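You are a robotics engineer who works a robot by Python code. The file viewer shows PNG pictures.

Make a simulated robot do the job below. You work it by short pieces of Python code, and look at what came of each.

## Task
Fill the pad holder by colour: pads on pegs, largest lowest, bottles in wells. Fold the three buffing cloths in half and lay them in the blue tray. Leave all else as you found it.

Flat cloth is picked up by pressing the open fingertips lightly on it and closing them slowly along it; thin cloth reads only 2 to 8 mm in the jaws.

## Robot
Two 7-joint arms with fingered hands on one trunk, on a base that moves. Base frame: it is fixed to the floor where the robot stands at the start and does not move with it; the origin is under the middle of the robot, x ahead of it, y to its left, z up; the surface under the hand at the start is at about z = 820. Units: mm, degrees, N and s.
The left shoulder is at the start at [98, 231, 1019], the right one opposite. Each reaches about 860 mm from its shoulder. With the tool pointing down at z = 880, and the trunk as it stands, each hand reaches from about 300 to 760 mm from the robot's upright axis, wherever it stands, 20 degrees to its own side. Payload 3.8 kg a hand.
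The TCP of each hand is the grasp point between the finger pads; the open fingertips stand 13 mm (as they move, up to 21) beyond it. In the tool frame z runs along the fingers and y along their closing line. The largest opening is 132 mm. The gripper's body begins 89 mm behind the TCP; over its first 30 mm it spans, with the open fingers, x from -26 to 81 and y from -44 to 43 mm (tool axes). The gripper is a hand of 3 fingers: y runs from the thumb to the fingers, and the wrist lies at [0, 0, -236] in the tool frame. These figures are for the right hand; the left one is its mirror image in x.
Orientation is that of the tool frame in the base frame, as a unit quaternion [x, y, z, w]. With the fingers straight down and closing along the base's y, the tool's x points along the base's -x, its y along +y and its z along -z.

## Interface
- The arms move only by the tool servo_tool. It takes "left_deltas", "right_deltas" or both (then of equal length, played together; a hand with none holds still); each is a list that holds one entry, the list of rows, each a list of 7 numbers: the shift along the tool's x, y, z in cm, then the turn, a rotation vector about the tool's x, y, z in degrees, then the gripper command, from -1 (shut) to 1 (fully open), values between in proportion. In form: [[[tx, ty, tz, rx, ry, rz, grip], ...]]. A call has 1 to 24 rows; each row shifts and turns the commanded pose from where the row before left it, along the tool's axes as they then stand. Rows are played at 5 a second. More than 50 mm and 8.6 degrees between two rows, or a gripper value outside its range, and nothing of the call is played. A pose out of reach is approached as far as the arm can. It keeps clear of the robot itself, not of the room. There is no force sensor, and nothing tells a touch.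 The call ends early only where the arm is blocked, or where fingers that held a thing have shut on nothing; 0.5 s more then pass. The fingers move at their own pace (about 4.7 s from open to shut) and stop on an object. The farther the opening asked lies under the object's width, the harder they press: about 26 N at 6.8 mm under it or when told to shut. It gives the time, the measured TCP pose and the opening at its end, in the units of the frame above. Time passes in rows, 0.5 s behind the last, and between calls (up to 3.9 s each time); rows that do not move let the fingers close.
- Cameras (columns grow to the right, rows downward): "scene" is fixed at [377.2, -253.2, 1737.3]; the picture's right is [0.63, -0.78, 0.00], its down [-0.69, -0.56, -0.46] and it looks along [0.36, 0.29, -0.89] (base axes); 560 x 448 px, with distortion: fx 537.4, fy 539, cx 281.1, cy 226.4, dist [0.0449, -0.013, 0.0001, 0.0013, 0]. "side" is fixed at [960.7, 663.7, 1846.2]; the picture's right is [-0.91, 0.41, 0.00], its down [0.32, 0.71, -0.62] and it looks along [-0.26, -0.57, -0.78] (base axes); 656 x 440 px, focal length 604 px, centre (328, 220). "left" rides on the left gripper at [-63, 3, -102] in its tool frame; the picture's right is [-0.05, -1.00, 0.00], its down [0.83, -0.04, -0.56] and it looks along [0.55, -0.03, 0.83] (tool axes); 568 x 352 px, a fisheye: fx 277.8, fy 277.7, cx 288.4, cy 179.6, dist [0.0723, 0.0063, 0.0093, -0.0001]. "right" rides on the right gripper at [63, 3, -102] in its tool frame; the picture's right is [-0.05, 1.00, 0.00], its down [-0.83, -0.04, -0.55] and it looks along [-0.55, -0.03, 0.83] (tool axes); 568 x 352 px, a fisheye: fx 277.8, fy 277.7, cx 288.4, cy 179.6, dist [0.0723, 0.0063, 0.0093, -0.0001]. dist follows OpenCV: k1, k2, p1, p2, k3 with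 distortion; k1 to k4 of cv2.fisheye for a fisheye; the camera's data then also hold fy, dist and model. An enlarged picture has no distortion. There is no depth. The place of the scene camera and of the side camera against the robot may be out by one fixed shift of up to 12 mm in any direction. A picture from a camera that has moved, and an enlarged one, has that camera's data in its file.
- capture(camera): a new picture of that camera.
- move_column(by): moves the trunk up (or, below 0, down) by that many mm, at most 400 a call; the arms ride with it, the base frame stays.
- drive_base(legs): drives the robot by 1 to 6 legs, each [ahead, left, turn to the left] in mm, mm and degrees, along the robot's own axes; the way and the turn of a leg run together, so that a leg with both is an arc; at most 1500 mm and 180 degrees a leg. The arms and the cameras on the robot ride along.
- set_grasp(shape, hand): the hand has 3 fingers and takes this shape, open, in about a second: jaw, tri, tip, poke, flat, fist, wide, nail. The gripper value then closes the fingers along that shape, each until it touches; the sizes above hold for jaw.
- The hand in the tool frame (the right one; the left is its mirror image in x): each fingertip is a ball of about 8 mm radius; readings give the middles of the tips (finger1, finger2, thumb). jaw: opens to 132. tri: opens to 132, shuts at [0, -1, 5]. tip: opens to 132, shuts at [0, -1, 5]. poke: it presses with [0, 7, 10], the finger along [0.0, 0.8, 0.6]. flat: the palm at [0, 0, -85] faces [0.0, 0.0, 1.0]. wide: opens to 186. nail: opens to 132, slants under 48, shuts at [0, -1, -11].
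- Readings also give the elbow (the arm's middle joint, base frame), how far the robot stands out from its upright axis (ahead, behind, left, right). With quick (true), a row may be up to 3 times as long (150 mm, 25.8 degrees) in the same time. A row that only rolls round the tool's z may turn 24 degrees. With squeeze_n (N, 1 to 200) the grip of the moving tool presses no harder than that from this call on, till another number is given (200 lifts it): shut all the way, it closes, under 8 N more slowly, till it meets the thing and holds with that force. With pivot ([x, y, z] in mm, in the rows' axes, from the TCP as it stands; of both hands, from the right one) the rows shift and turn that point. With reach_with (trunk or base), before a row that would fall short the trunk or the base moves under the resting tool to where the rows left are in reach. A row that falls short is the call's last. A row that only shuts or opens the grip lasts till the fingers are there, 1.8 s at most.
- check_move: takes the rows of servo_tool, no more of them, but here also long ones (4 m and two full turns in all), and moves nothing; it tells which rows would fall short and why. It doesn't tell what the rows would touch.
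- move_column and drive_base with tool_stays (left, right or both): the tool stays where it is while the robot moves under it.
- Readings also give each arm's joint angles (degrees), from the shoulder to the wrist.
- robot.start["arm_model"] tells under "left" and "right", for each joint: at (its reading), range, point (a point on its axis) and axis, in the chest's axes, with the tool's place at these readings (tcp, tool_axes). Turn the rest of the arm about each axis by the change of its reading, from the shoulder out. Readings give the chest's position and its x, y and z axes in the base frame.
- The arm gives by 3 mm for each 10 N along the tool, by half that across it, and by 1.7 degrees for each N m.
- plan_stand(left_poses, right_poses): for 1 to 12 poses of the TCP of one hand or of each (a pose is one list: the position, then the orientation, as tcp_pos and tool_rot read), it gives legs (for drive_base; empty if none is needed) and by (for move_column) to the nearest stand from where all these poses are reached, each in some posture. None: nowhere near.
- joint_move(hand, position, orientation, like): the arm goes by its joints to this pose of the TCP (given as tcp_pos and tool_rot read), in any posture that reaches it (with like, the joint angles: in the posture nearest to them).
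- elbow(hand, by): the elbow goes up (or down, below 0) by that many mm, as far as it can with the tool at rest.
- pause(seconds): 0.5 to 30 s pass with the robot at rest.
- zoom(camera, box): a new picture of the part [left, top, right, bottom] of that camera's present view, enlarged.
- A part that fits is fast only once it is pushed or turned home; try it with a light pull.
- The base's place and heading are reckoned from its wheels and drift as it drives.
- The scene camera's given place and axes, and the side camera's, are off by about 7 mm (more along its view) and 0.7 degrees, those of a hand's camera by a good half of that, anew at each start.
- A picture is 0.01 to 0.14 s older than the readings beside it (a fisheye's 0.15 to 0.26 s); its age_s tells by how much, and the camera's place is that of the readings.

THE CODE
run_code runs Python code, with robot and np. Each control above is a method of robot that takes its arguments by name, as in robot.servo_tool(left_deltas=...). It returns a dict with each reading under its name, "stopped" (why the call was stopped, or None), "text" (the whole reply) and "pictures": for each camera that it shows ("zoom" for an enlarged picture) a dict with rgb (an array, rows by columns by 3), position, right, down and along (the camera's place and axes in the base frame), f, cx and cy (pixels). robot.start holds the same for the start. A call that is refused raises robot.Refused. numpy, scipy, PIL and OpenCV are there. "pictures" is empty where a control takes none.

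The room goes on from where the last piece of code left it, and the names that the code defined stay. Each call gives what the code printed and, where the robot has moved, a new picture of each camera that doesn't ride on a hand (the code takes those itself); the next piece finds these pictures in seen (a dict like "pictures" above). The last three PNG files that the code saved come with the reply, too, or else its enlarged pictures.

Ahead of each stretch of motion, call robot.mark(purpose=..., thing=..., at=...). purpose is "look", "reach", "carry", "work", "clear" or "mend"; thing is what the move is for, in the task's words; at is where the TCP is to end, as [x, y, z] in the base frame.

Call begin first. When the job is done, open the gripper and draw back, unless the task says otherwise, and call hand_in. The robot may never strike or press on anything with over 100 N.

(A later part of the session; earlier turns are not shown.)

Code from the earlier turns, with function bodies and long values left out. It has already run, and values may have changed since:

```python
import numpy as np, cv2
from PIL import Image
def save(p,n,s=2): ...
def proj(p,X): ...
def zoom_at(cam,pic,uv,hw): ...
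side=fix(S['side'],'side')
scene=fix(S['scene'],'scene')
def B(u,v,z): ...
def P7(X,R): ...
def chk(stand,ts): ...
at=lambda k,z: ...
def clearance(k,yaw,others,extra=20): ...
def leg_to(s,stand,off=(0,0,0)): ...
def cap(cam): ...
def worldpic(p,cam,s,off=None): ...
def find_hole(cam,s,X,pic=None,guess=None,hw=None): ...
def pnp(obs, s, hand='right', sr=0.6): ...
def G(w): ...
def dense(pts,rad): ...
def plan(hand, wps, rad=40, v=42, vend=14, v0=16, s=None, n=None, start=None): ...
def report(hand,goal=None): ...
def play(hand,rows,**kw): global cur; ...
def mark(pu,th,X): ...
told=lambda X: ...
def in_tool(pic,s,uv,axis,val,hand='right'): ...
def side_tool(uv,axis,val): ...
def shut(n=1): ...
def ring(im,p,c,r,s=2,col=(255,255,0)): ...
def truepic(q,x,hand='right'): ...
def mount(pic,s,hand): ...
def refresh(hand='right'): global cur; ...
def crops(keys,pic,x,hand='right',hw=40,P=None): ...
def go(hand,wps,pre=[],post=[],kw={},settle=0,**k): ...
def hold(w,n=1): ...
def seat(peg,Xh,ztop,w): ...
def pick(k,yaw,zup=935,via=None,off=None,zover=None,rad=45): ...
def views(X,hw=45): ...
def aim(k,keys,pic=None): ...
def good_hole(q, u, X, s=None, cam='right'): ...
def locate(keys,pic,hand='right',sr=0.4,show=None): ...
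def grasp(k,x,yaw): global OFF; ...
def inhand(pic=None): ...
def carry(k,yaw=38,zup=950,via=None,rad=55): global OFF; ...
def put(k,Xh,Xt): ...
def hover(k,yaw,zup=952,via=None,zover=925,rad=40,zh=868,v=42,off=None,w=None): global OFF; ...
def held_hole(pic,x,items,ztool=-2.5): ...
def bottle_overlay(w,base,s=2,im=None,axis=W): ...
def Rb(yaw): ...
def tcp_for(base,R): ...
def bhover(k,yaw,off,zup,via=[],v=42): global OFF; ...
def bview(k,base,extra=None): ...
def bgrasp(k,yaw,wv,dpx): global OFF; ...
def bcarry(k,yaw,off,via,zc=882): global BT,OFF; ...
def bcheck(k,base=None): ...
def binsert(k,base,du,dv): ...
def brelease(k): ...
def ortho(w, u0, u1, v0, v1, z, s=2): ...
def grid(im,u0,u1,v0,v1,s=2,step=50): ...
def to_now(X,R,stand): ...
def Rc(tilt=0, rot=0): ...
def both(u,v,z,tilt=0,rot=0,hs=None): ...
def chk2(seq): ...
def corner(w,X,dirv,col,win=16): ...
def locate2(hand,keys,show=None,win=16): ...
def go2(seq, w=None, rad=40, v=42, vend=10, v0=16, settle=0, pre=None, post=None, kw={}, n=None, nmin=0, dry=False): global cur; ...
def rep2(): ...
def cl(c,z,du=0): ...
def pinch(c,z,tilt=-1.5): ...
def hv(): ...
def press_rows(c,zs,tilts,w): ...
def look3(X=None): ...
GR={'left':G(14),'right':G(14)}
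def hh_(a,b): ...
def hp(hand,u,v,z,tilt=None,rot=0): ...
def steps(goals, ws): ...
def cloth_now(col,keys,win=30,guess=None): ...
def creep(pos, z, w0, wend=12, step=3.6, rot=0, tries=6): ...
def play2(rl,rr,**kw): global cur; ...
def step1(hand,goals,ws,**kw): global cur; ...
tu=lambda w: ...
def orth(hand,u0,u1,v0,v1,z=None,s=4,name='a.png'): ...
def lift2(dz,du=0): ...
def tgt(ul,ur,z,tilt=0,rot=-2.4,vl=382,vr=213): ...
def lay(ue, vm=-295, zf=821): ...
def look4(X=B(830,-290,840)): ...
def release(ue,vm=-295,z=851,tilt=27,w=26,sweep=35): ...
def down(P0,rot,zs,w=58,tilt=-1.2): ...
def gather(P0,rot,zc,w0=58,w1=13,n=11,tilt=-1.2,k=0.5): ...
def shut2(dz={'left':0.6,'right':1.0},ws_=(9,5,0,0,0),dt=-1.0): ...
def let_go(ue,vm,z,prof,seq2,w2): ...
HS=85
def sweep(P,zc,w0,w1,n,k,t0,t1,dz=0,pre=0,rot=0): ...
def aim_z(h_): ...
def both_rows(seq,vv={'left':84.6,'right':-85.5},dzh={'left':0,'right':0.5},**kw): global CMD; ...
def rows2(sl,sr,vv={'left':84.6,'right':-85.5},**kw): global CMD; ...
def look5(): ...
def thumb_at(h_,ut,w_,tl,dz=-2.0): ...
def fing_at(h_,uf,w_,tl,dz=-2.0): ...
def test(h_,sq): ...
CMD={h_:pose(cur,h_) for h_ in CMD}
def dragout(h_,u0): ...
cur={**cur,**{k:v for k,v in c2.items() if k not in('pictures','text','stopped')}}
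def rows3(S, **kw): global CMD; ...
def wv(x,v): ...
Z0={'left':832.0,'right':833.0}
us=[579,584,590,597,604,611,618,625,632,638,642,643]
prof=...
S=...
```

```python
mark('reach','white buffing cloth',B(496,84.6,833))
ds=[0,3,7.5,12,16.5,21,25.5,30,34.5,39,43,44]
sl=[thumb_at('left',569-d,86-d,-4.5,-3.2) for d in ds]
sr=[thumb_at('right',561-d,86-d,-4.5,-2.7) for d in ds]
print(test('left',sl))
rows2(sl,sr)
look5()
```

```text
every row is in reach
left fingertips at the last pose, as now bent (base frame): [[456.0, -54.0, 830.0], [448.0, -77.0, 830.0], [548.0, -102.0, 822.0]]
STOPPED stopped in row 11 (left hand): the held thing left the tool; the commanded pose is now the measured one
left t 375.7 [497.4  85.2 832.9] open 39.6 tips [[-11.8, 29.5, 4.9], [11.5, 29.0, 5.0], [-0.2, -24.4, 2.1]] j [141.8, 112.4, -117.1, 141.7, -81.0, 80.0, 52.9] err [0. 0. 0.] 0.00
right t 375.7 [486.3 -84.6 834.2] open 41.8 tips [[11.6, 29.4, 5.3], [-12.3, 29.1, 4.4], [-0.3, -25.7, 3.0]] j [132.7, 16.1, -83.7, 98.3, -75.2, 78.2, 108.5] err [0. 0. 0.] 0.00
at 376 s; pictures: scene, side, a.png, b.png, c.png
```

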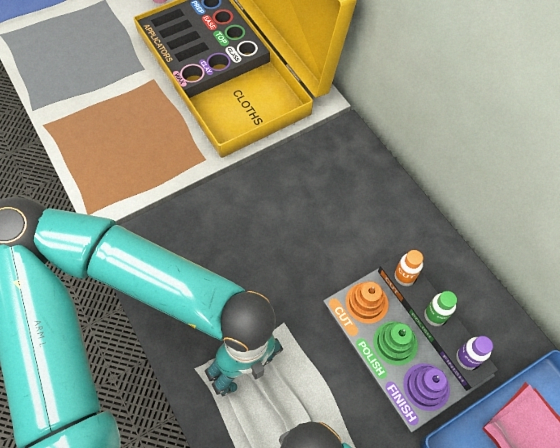

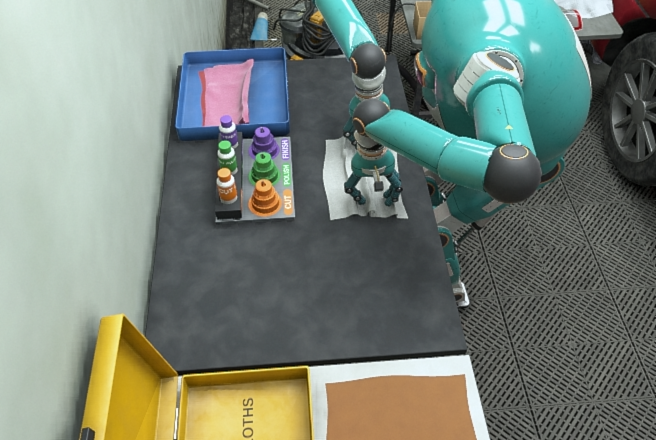

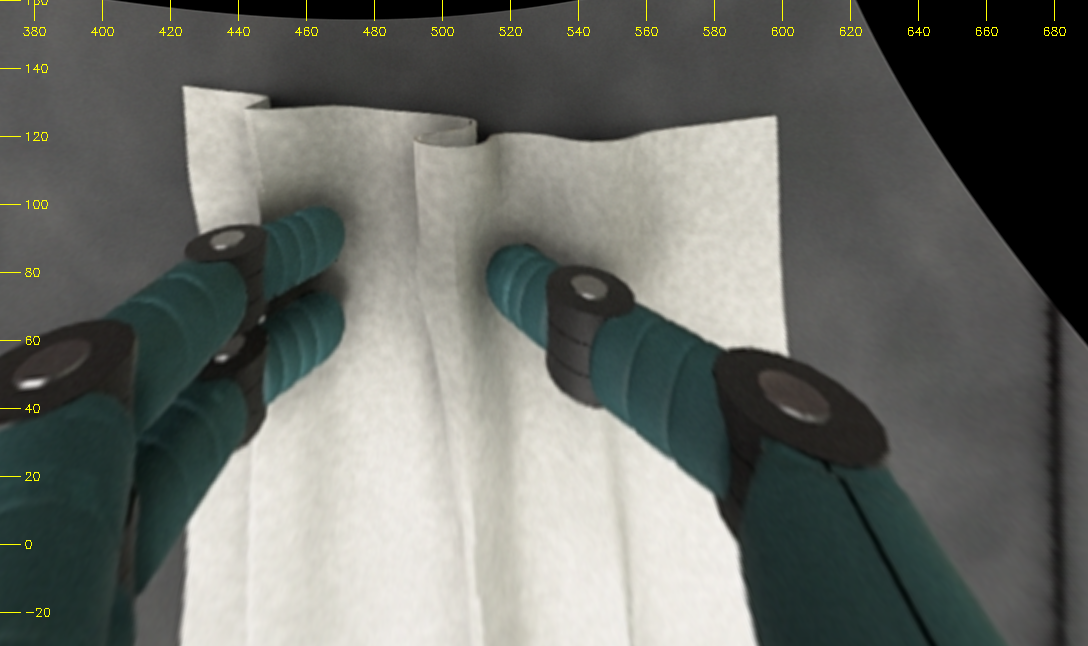

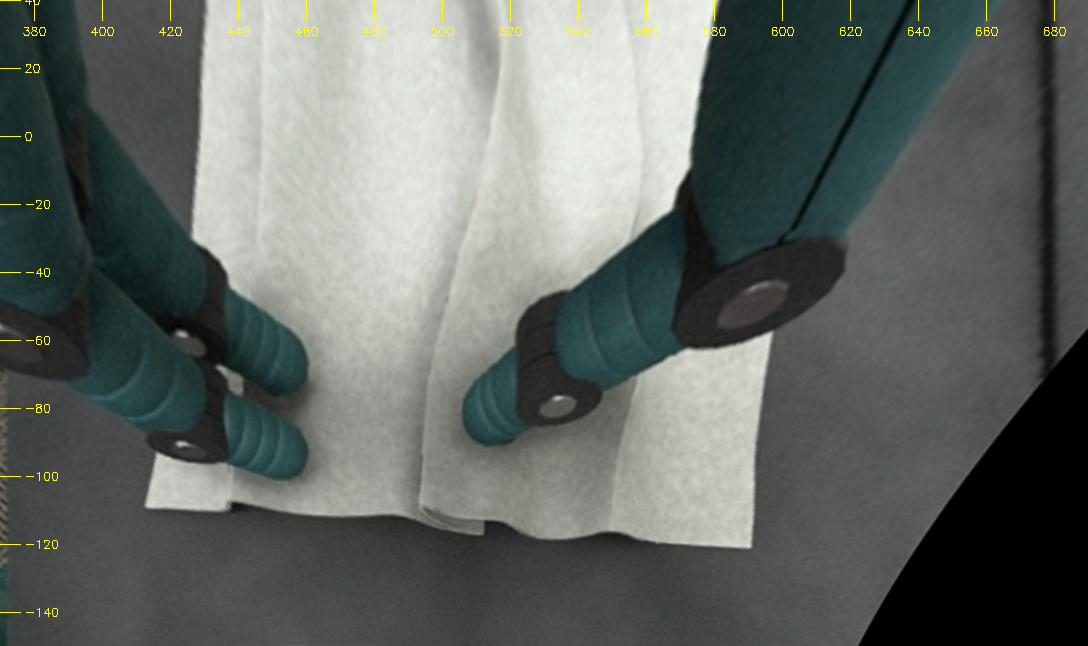

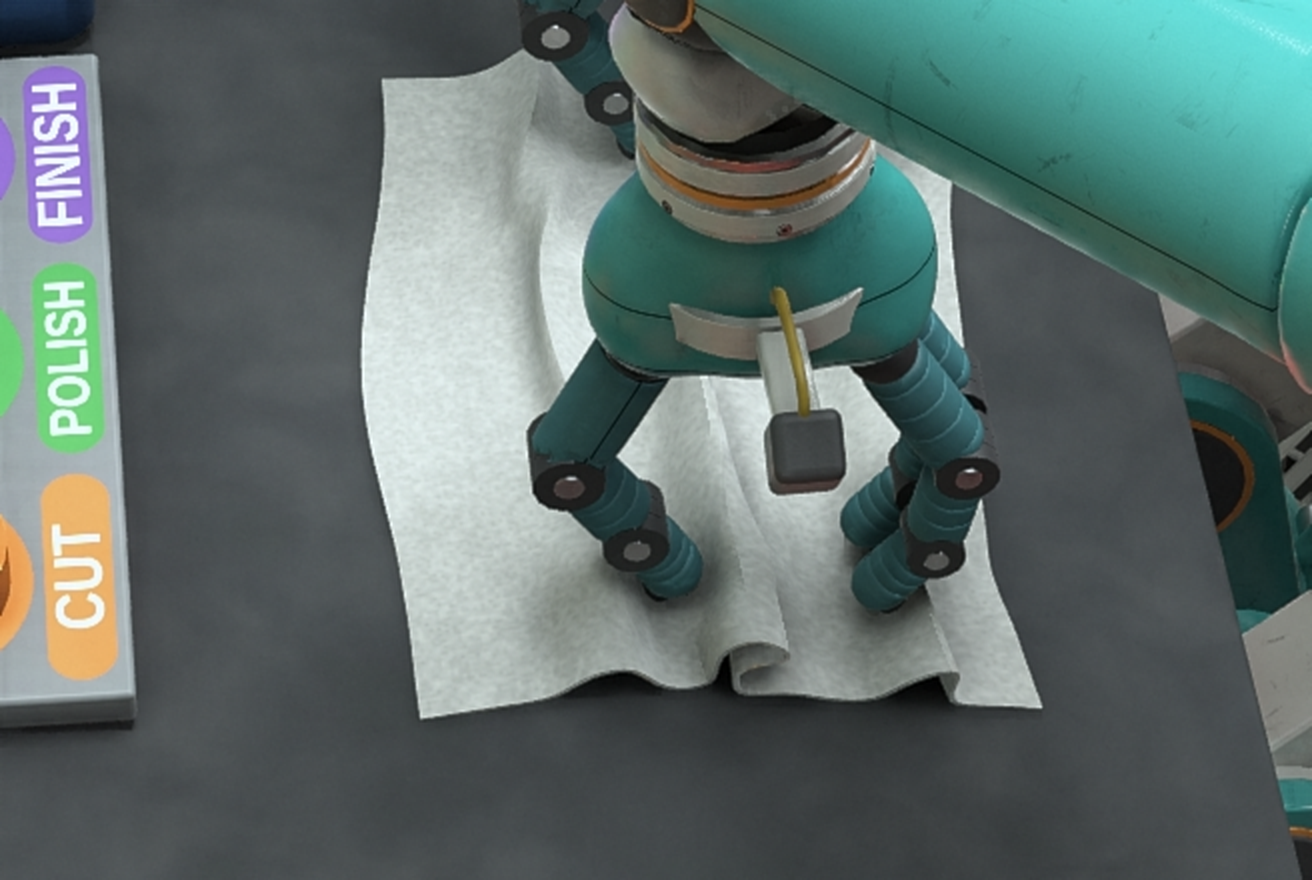

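```python
mark('reach','white buffing cloth',B(507,85,831.5))
ws=[38,33,28,23,18,14,11,11]
def seqf(h_,u0,du,dz):
    out=[]
    for w_ in ws:
        t=(42-w_)/31;tl=-4.5+1.0*t
        out.append((u0+du*t,Z0[h_]+(w_/2+9)*np.sin(np.radians(-tl))+dz,tl,w_))
    return out
sl=seqf('left',497.4,10.5,-1.5);sr=seqf('right',486.3,12.5,-1.3)
print(np.round(sl,1),np.round(sr,1))
rows2(sl,sr,vv={'left':85.0,'right':-85.0})
look5()
```

```text
[[498.8 832.6  -4.4  38. ]
 [500.4 832.4  -4.2  33. ]
 [502.1 832.1  -4.   28. ]
 [503.8 831.9  -3.9  23. ]
 [505.5 831.7  -3.7  18. ]
 [506.9 831.5  -3.6  14. ]
 [507.9 831.4  -3.5  11. ]
 [507.9 831.4  -3.5  11. ]] [[487.9 833.8  -4.4  38. ]
 [489.9 833.6  -4.2  33. ]
 [491.9 833.3  -4.   28. ]
 [494.  833.1  -3.9  23. ]
 [496.  832.9  -3.7  18. ]
 [497.6 832.7  -3.6  14. ]
 [498.8 832.6  -3.5  11. ]
 [498.8 832.6  -3.5  11. ]]
left t 378.2 [509.7  85.1 830.7] open 9.7 tips [[-12.0, 10.9, 4.3], [12.3, 10.8, 3.8], [0.1, -6.8, 1.3]] j [141.2, 111.3, -116.9, 140.6, -82.1, 78.5, 53.1] err [ 1.8  0.1 -0.7] 0.07
right t 378.2 [500.7 -85.8 831.5] open 8.3 tips [[12.3, 10.1, 4.2], [-12.4, 10.3, 3.9], [-0.5, -6.0, 1.4]] j [132.3, 16.7, -84.2, 97.1, -75.8, 78.3, 106.8] err [ 1.9 -0.8 -1.1] 0.35
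at 378 s; pictures: scene, side, a.png, b.png, c.png
```

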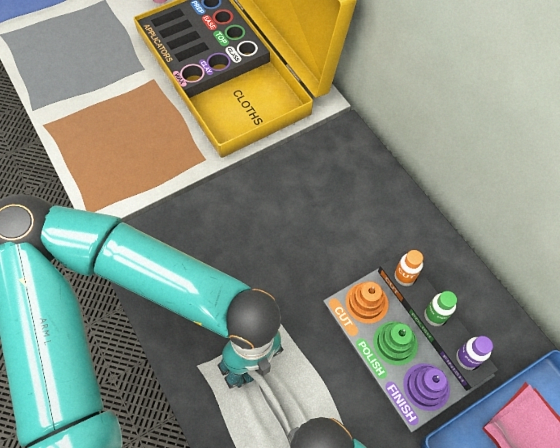

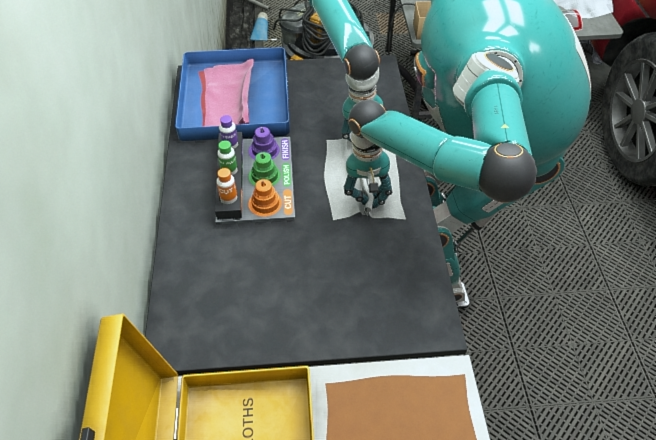

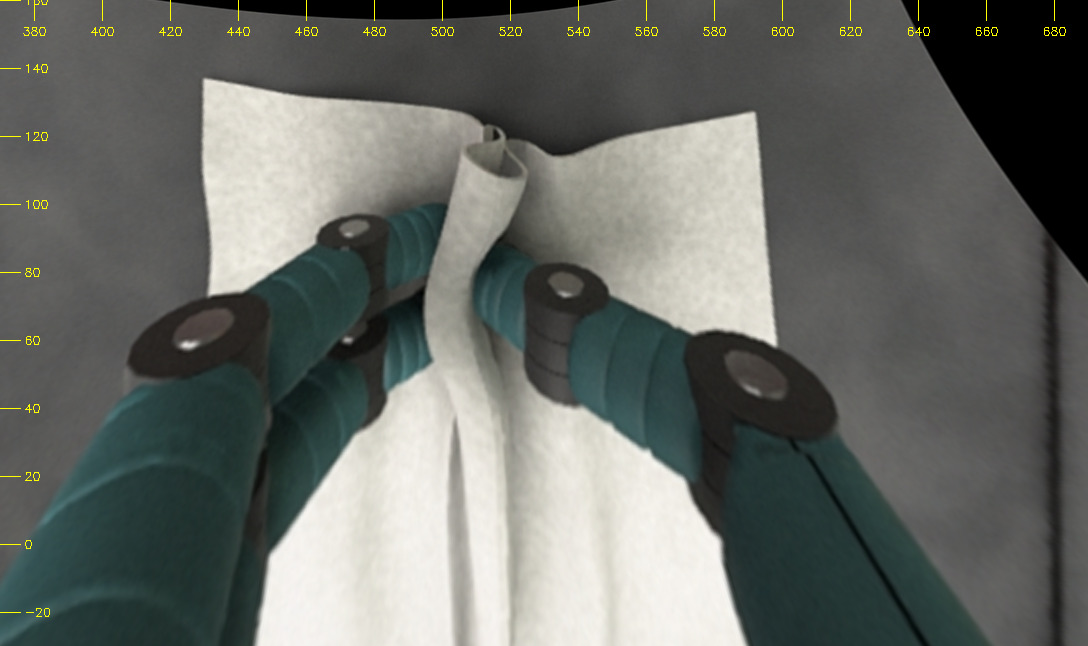

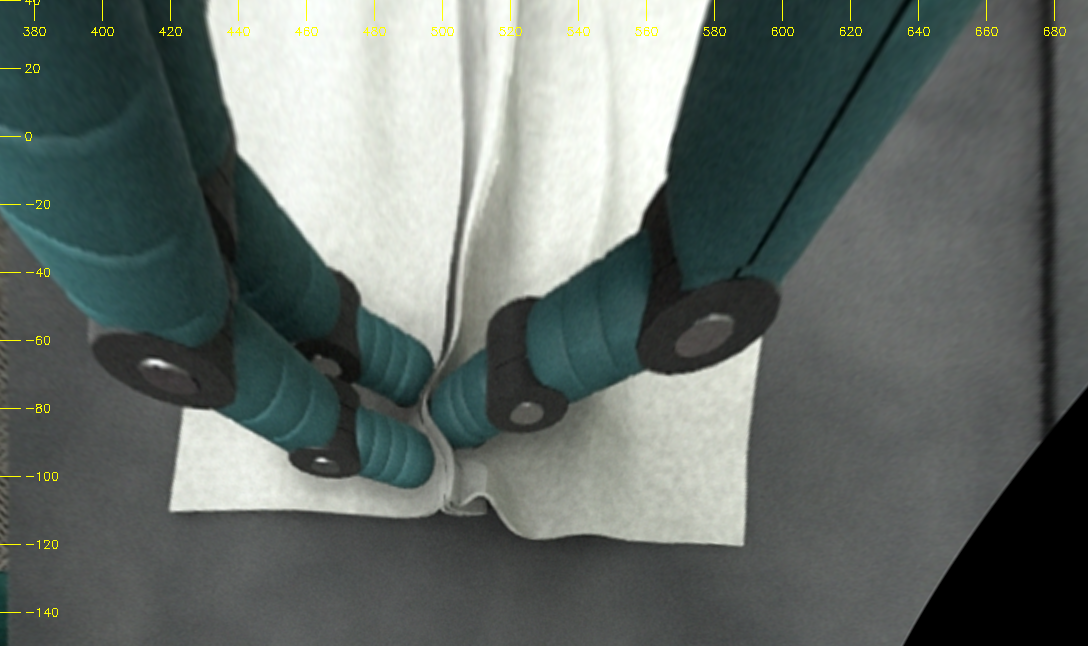

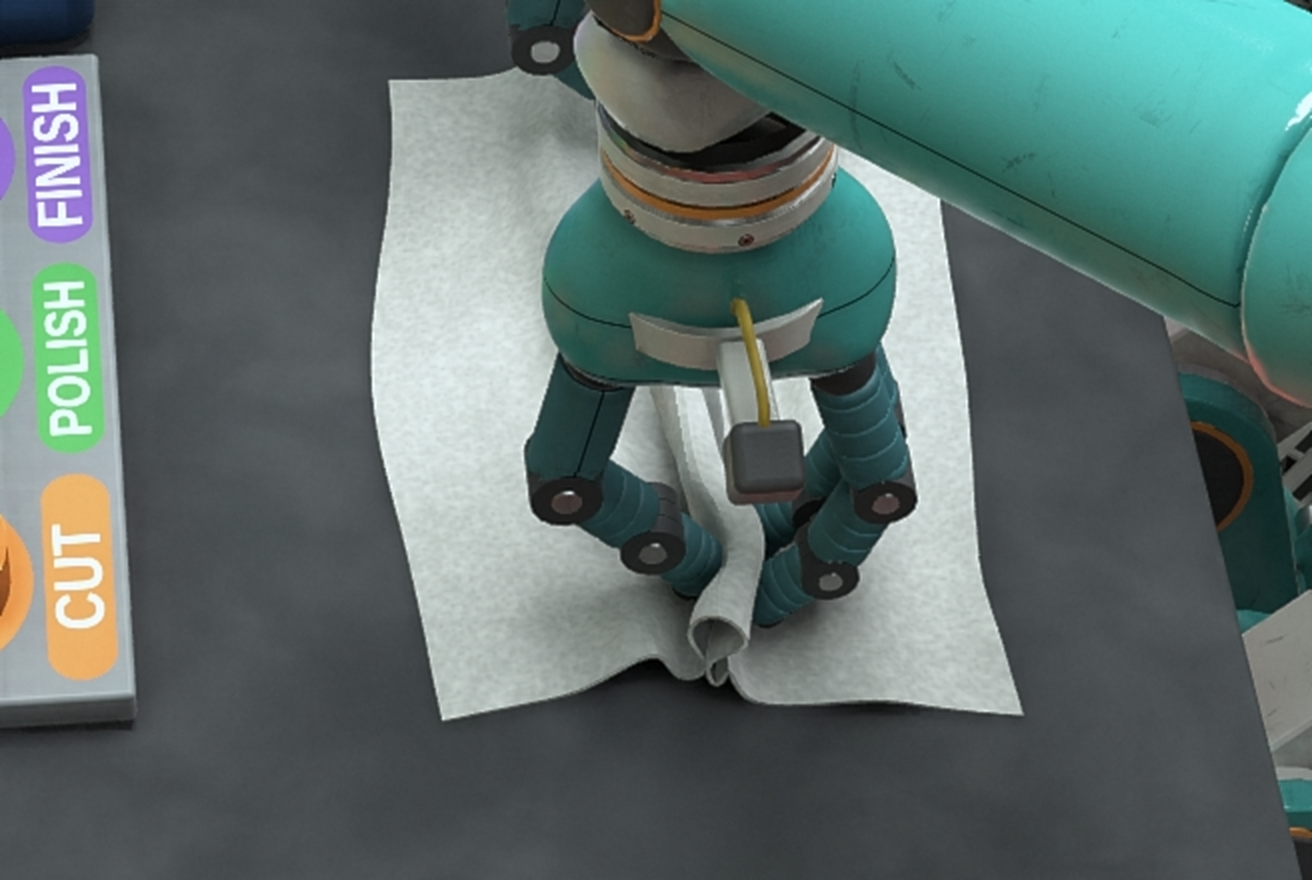

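```python
orth('right',450,560,-135,-45,z=824,s=10,name='a.png')
orth('left',455,565,45,135,z=830,s=10,name='b.png')
pr=cap('right');Image.fromarray(pr['rgb']).resize((1136,704),Image.LANCZOS).save('c.png')
```

```text
at 378 s; pictures: a.png, b.png, c.png
```

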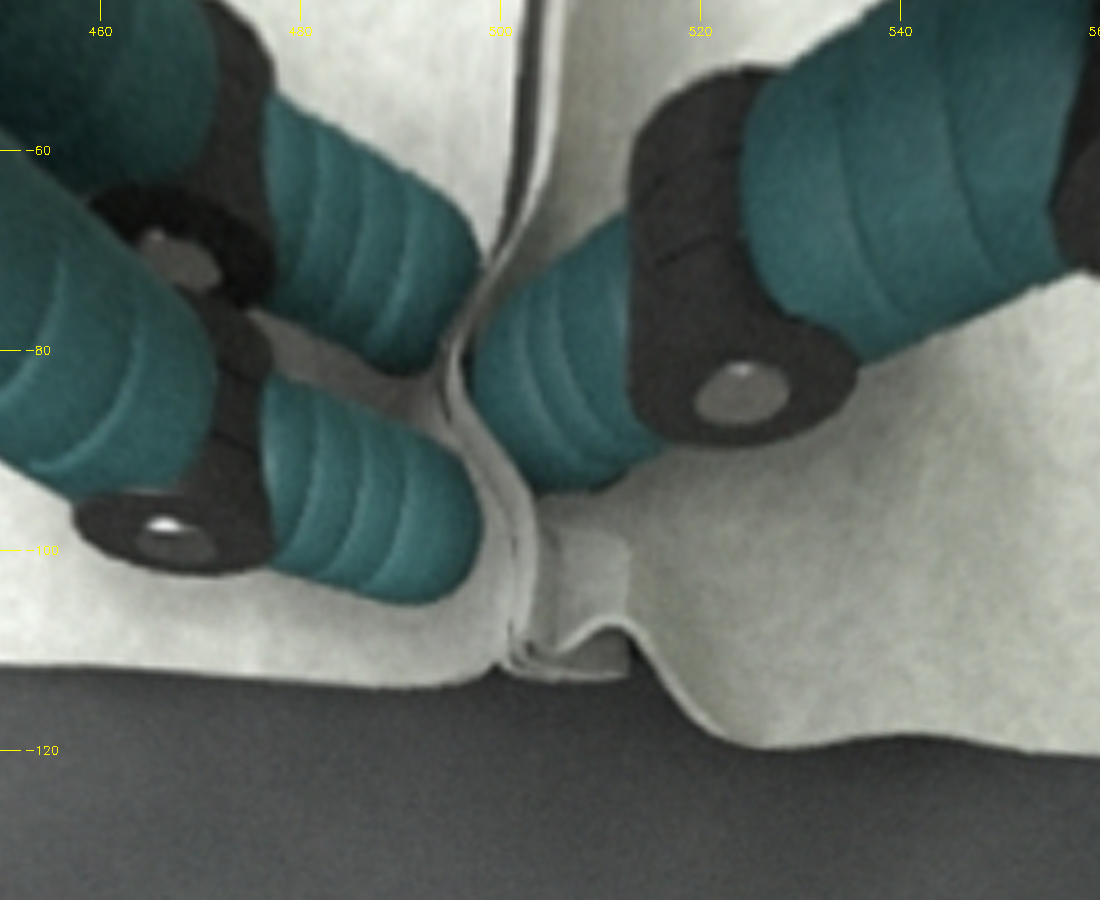

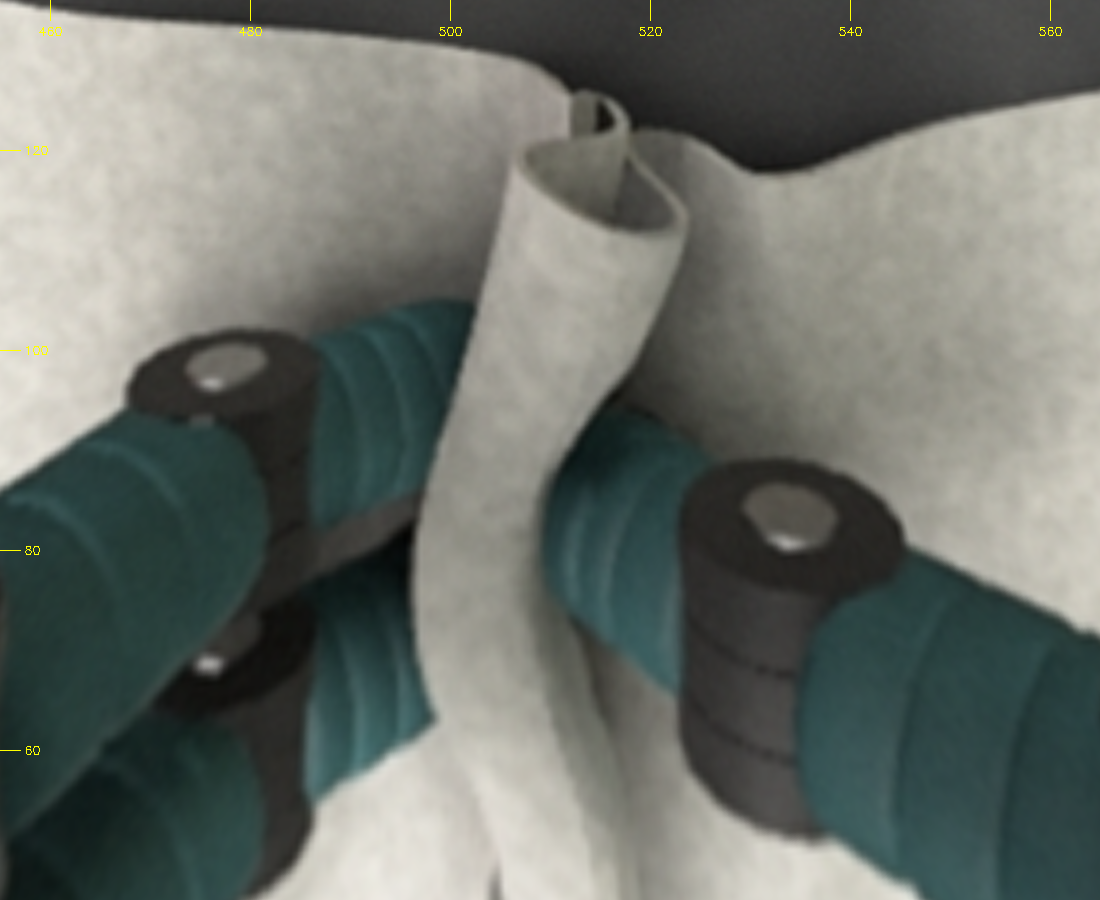

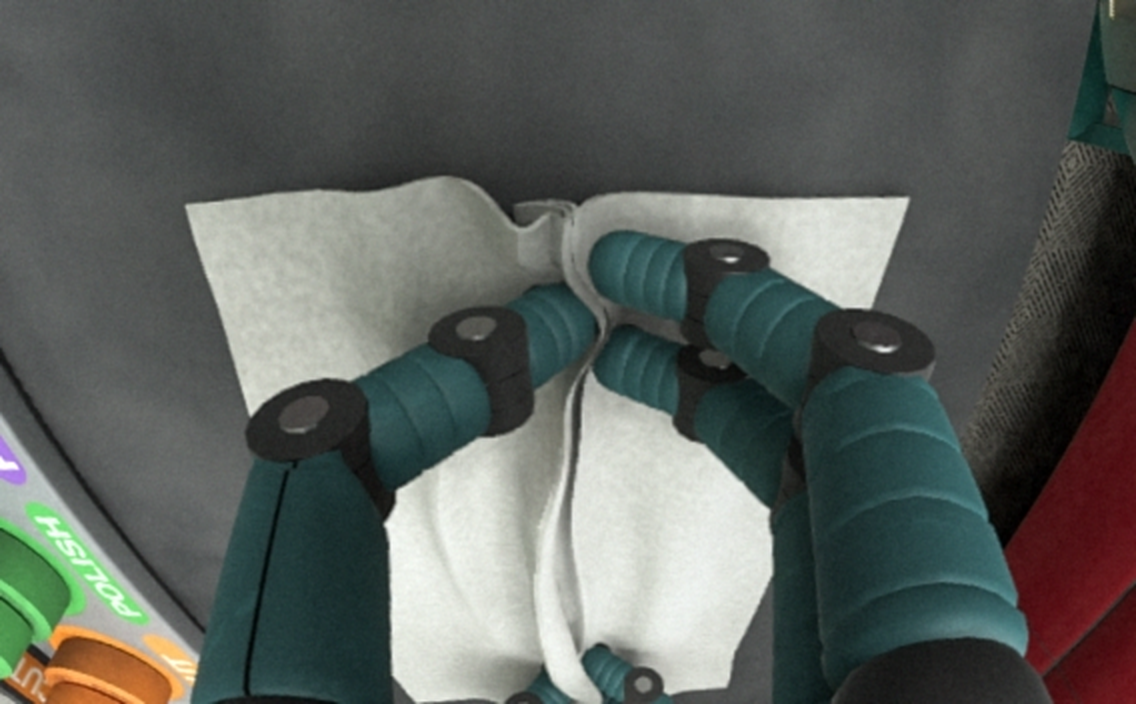

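```python
mark('reach','white buffing cloth',B(507,85,832))
shut2(dz={'left':0.6,'right':0.2},ws_=(7,3,0,0,0),dt=-0.5)
look5()
```

```text
left t 379.4 [510.1  85.1 831.1] open 7.2 tips [[-11.8, 9.8, 4.1], [12.3, 10.8, 3.8], [-0.5, -6.5, 1.7]] j [141.2, 111.1, -116.8, 140.3, -81.8, 78.6, 52.9] err [ 2.2  0.1 -0.9] 0.22
right t 379.4 [500.2 -85.9 832. ] open 4.3 tips [[11.7, 9.4, 4.6], [-11.6, 8.5, 3.4], [0.5, -6.0, 2.1]] j [132.4, 16.7, -84.1, 97.1, -75.7, 78.4, 106.8] err [ 1.4 -0.9 -0.8] 0.34
at 379 s; pictures: scene, side, a.png, b.png, c.png
```

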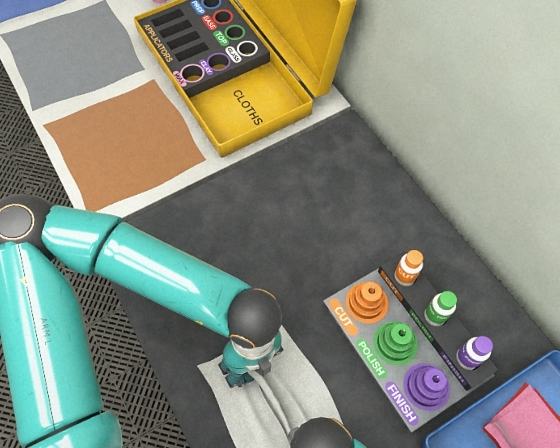

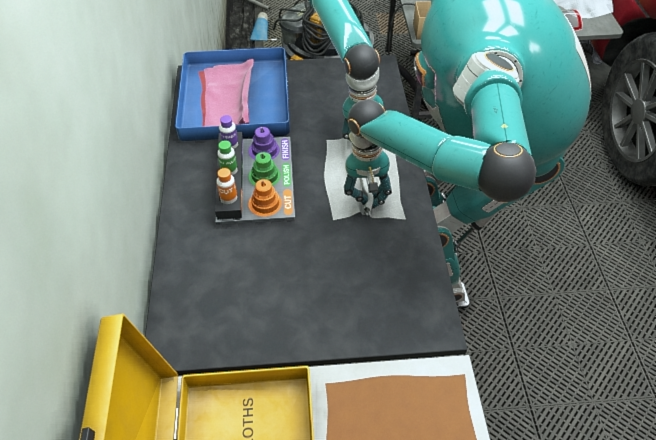

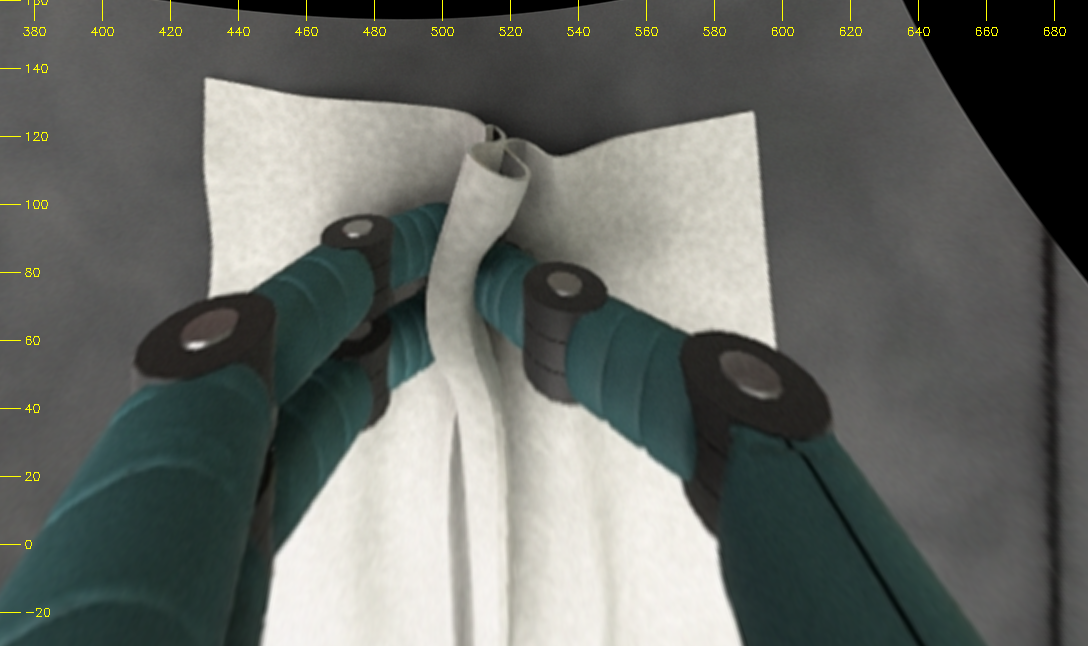

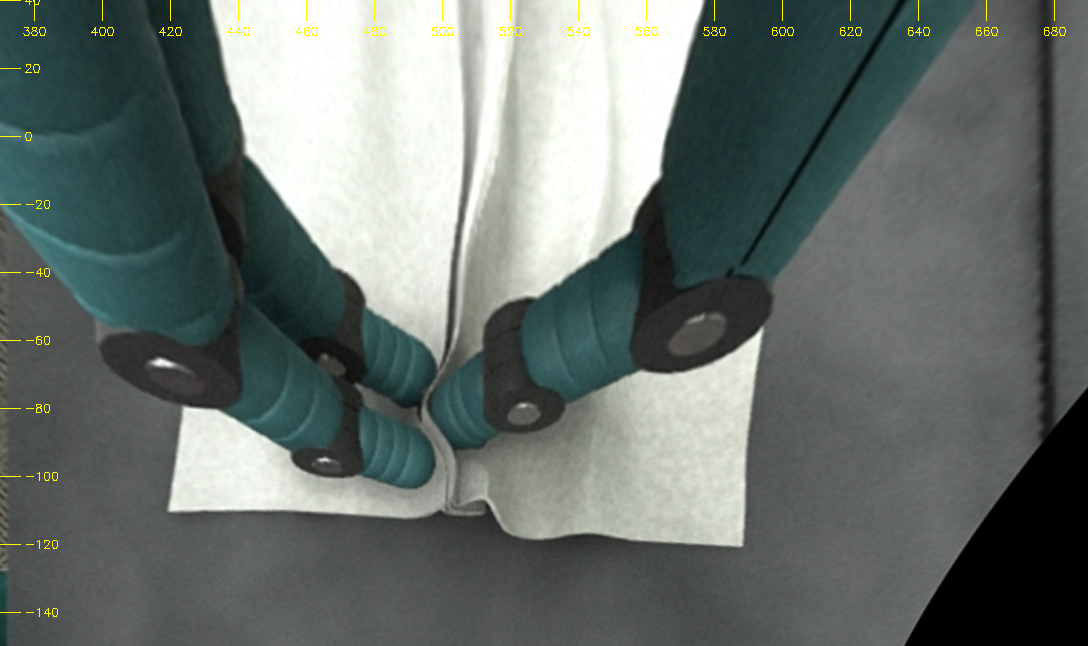

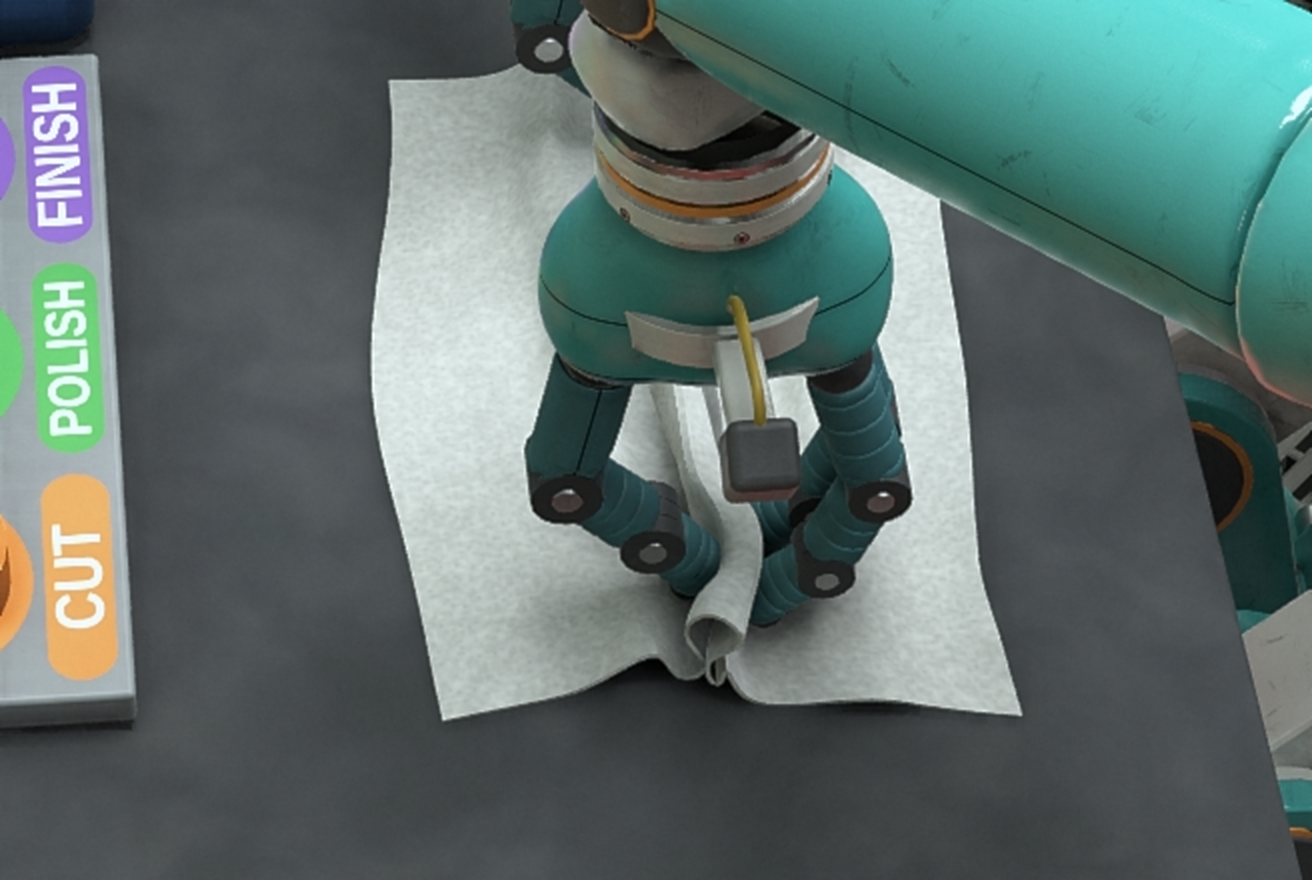

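```python
mark('work','white buffing cloth',B(508,85,868))
go2([lift2(36)],v=7,v0=2.5,vend=6,settle=1)
look5()
```

```text
left t 381.2 [511.6  85.7 865.2] open 2.9 tips [[-12.2, 9.5, 4.9], [11.3, 8.7, 5.0], [-0.1, -6.5, 2.8]] j [144.2, 112.6, -111.7, 139.7, -76.3, 84.6, 52.3] err [ 3.7  0.7 -2.8] 0.49
right t 381.2 [501.4 -85.6 866.8] open 2.9 tips [[11.4, 8.6, 3.7], [-11.9, 7.4, 4.2], [0.5, -6.0, 2.1]] j [135.1, 18.0, -81.1, 96.6, -72.6, 81.3, 106.1] err [ 2.6 -0.6 -2. ] 0.35
at 381 s; pictures: scene, side, a.png, b.png, c.png
```

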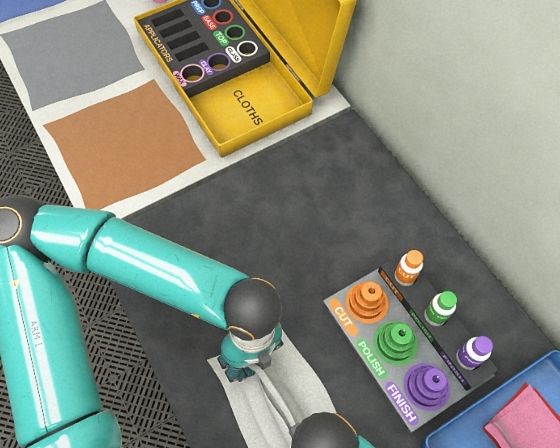

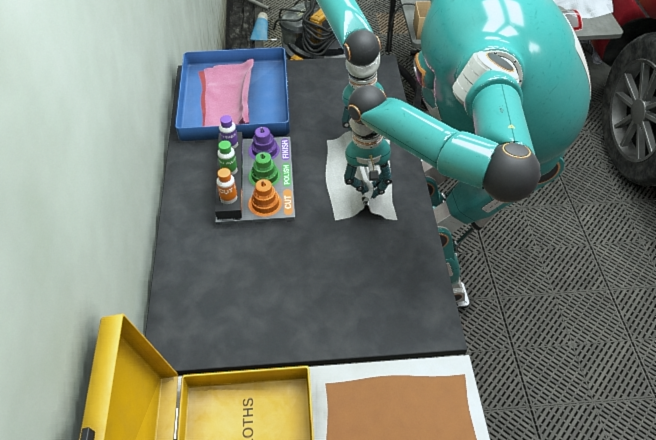

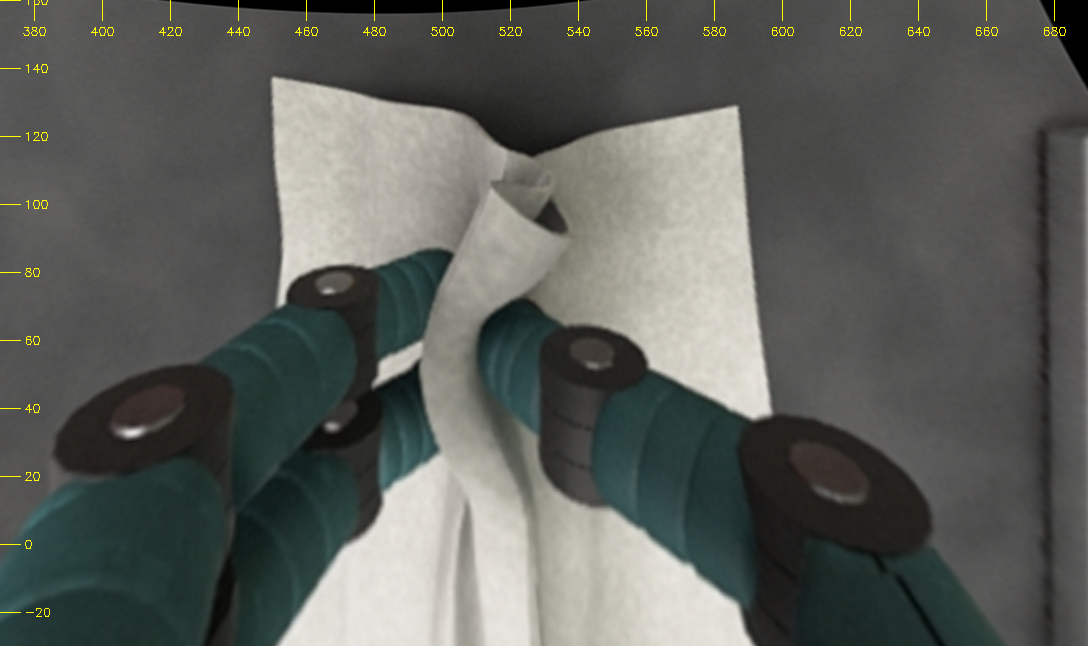

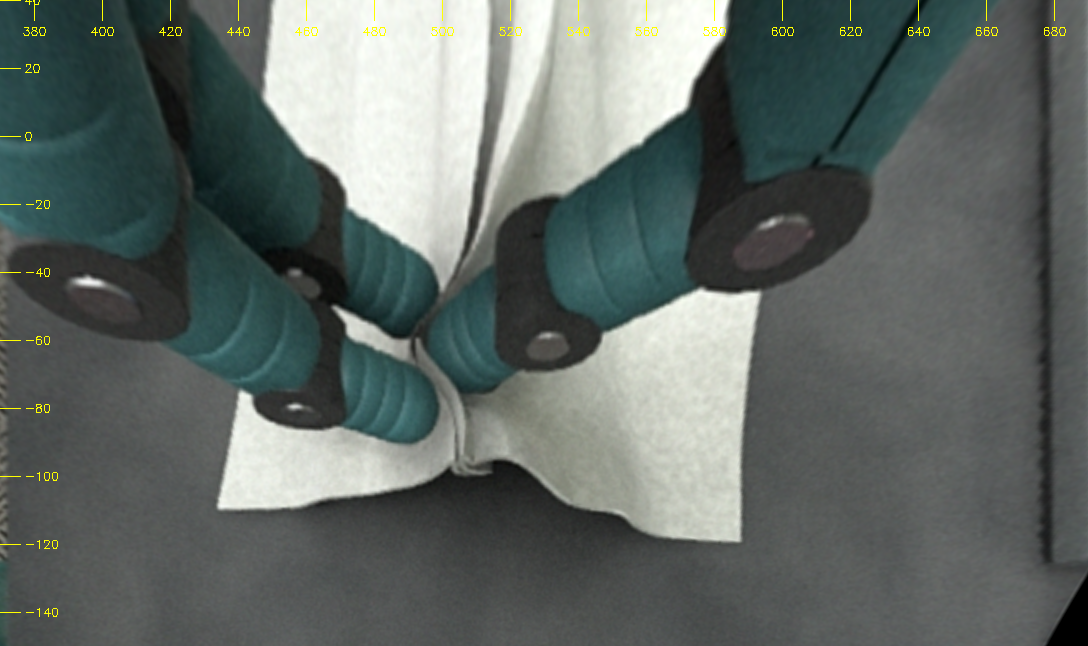

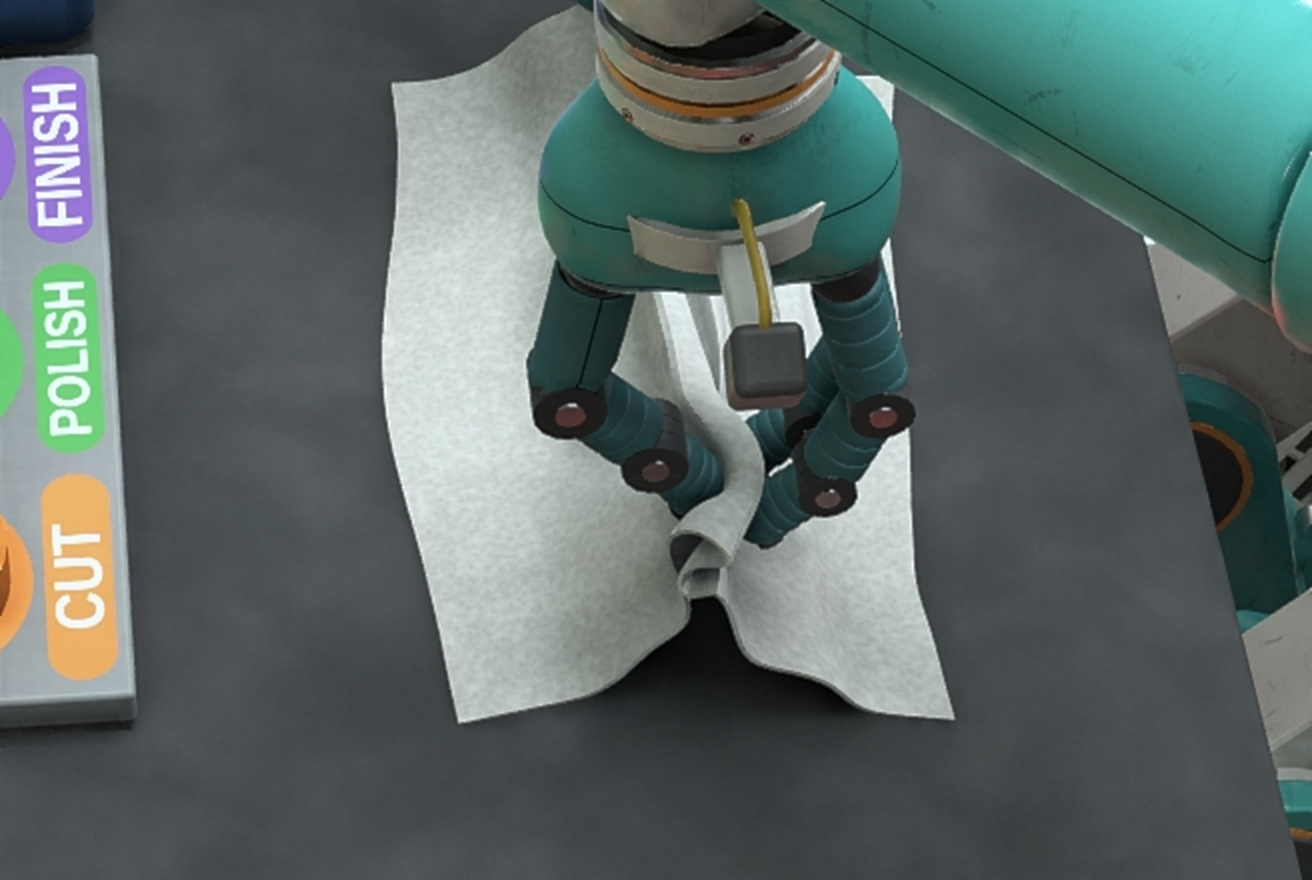

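```python
HS=85.0
seq=[lift2(105,5), both(600,-240,1012,4,0), both(868,-294,1003,14), both(874,-294,982,16)]
try:
    r=go2(seq,v=27,v0=9,vend=7,rad=40,settle=1,dry=True)
except Exception as e: print('ERR',e)
print(cur.get('chest'), [k for k in cur.keys()])
z=zoom_at('side',cap('side'),proj(side,B(820,-290,835)),60);save(z,'a.png',2)
z=zoom_at('scene',cap('scene'),proj(scene,B(820,-230,835)),60);save(z,'b.png',2)
```

```text
27 rows ok
None ['stopped', 'text', 'clock', 'left_tcp_pos', 'left_tool_rot', 'left_grip_width', 'left_shape', 'left_fingertips', 'left_joint angles', 'left_elbow', 'right_tcp_pos', 'right_tool_rot', 'right_grip_width', 'right_shape', 'right_fingertips', 'right_joint angles', 'right_elbow', "left joints allow a turn about the tool's z of", "right joints allow a turn about the tool's z of", 'trunk travel left (down, up)', 'robot x, y, heading', 'stands out', 'chest position', 'chest axes', 'pictures']
at 381 s; pictures: scene, side, a.png, b.png
```

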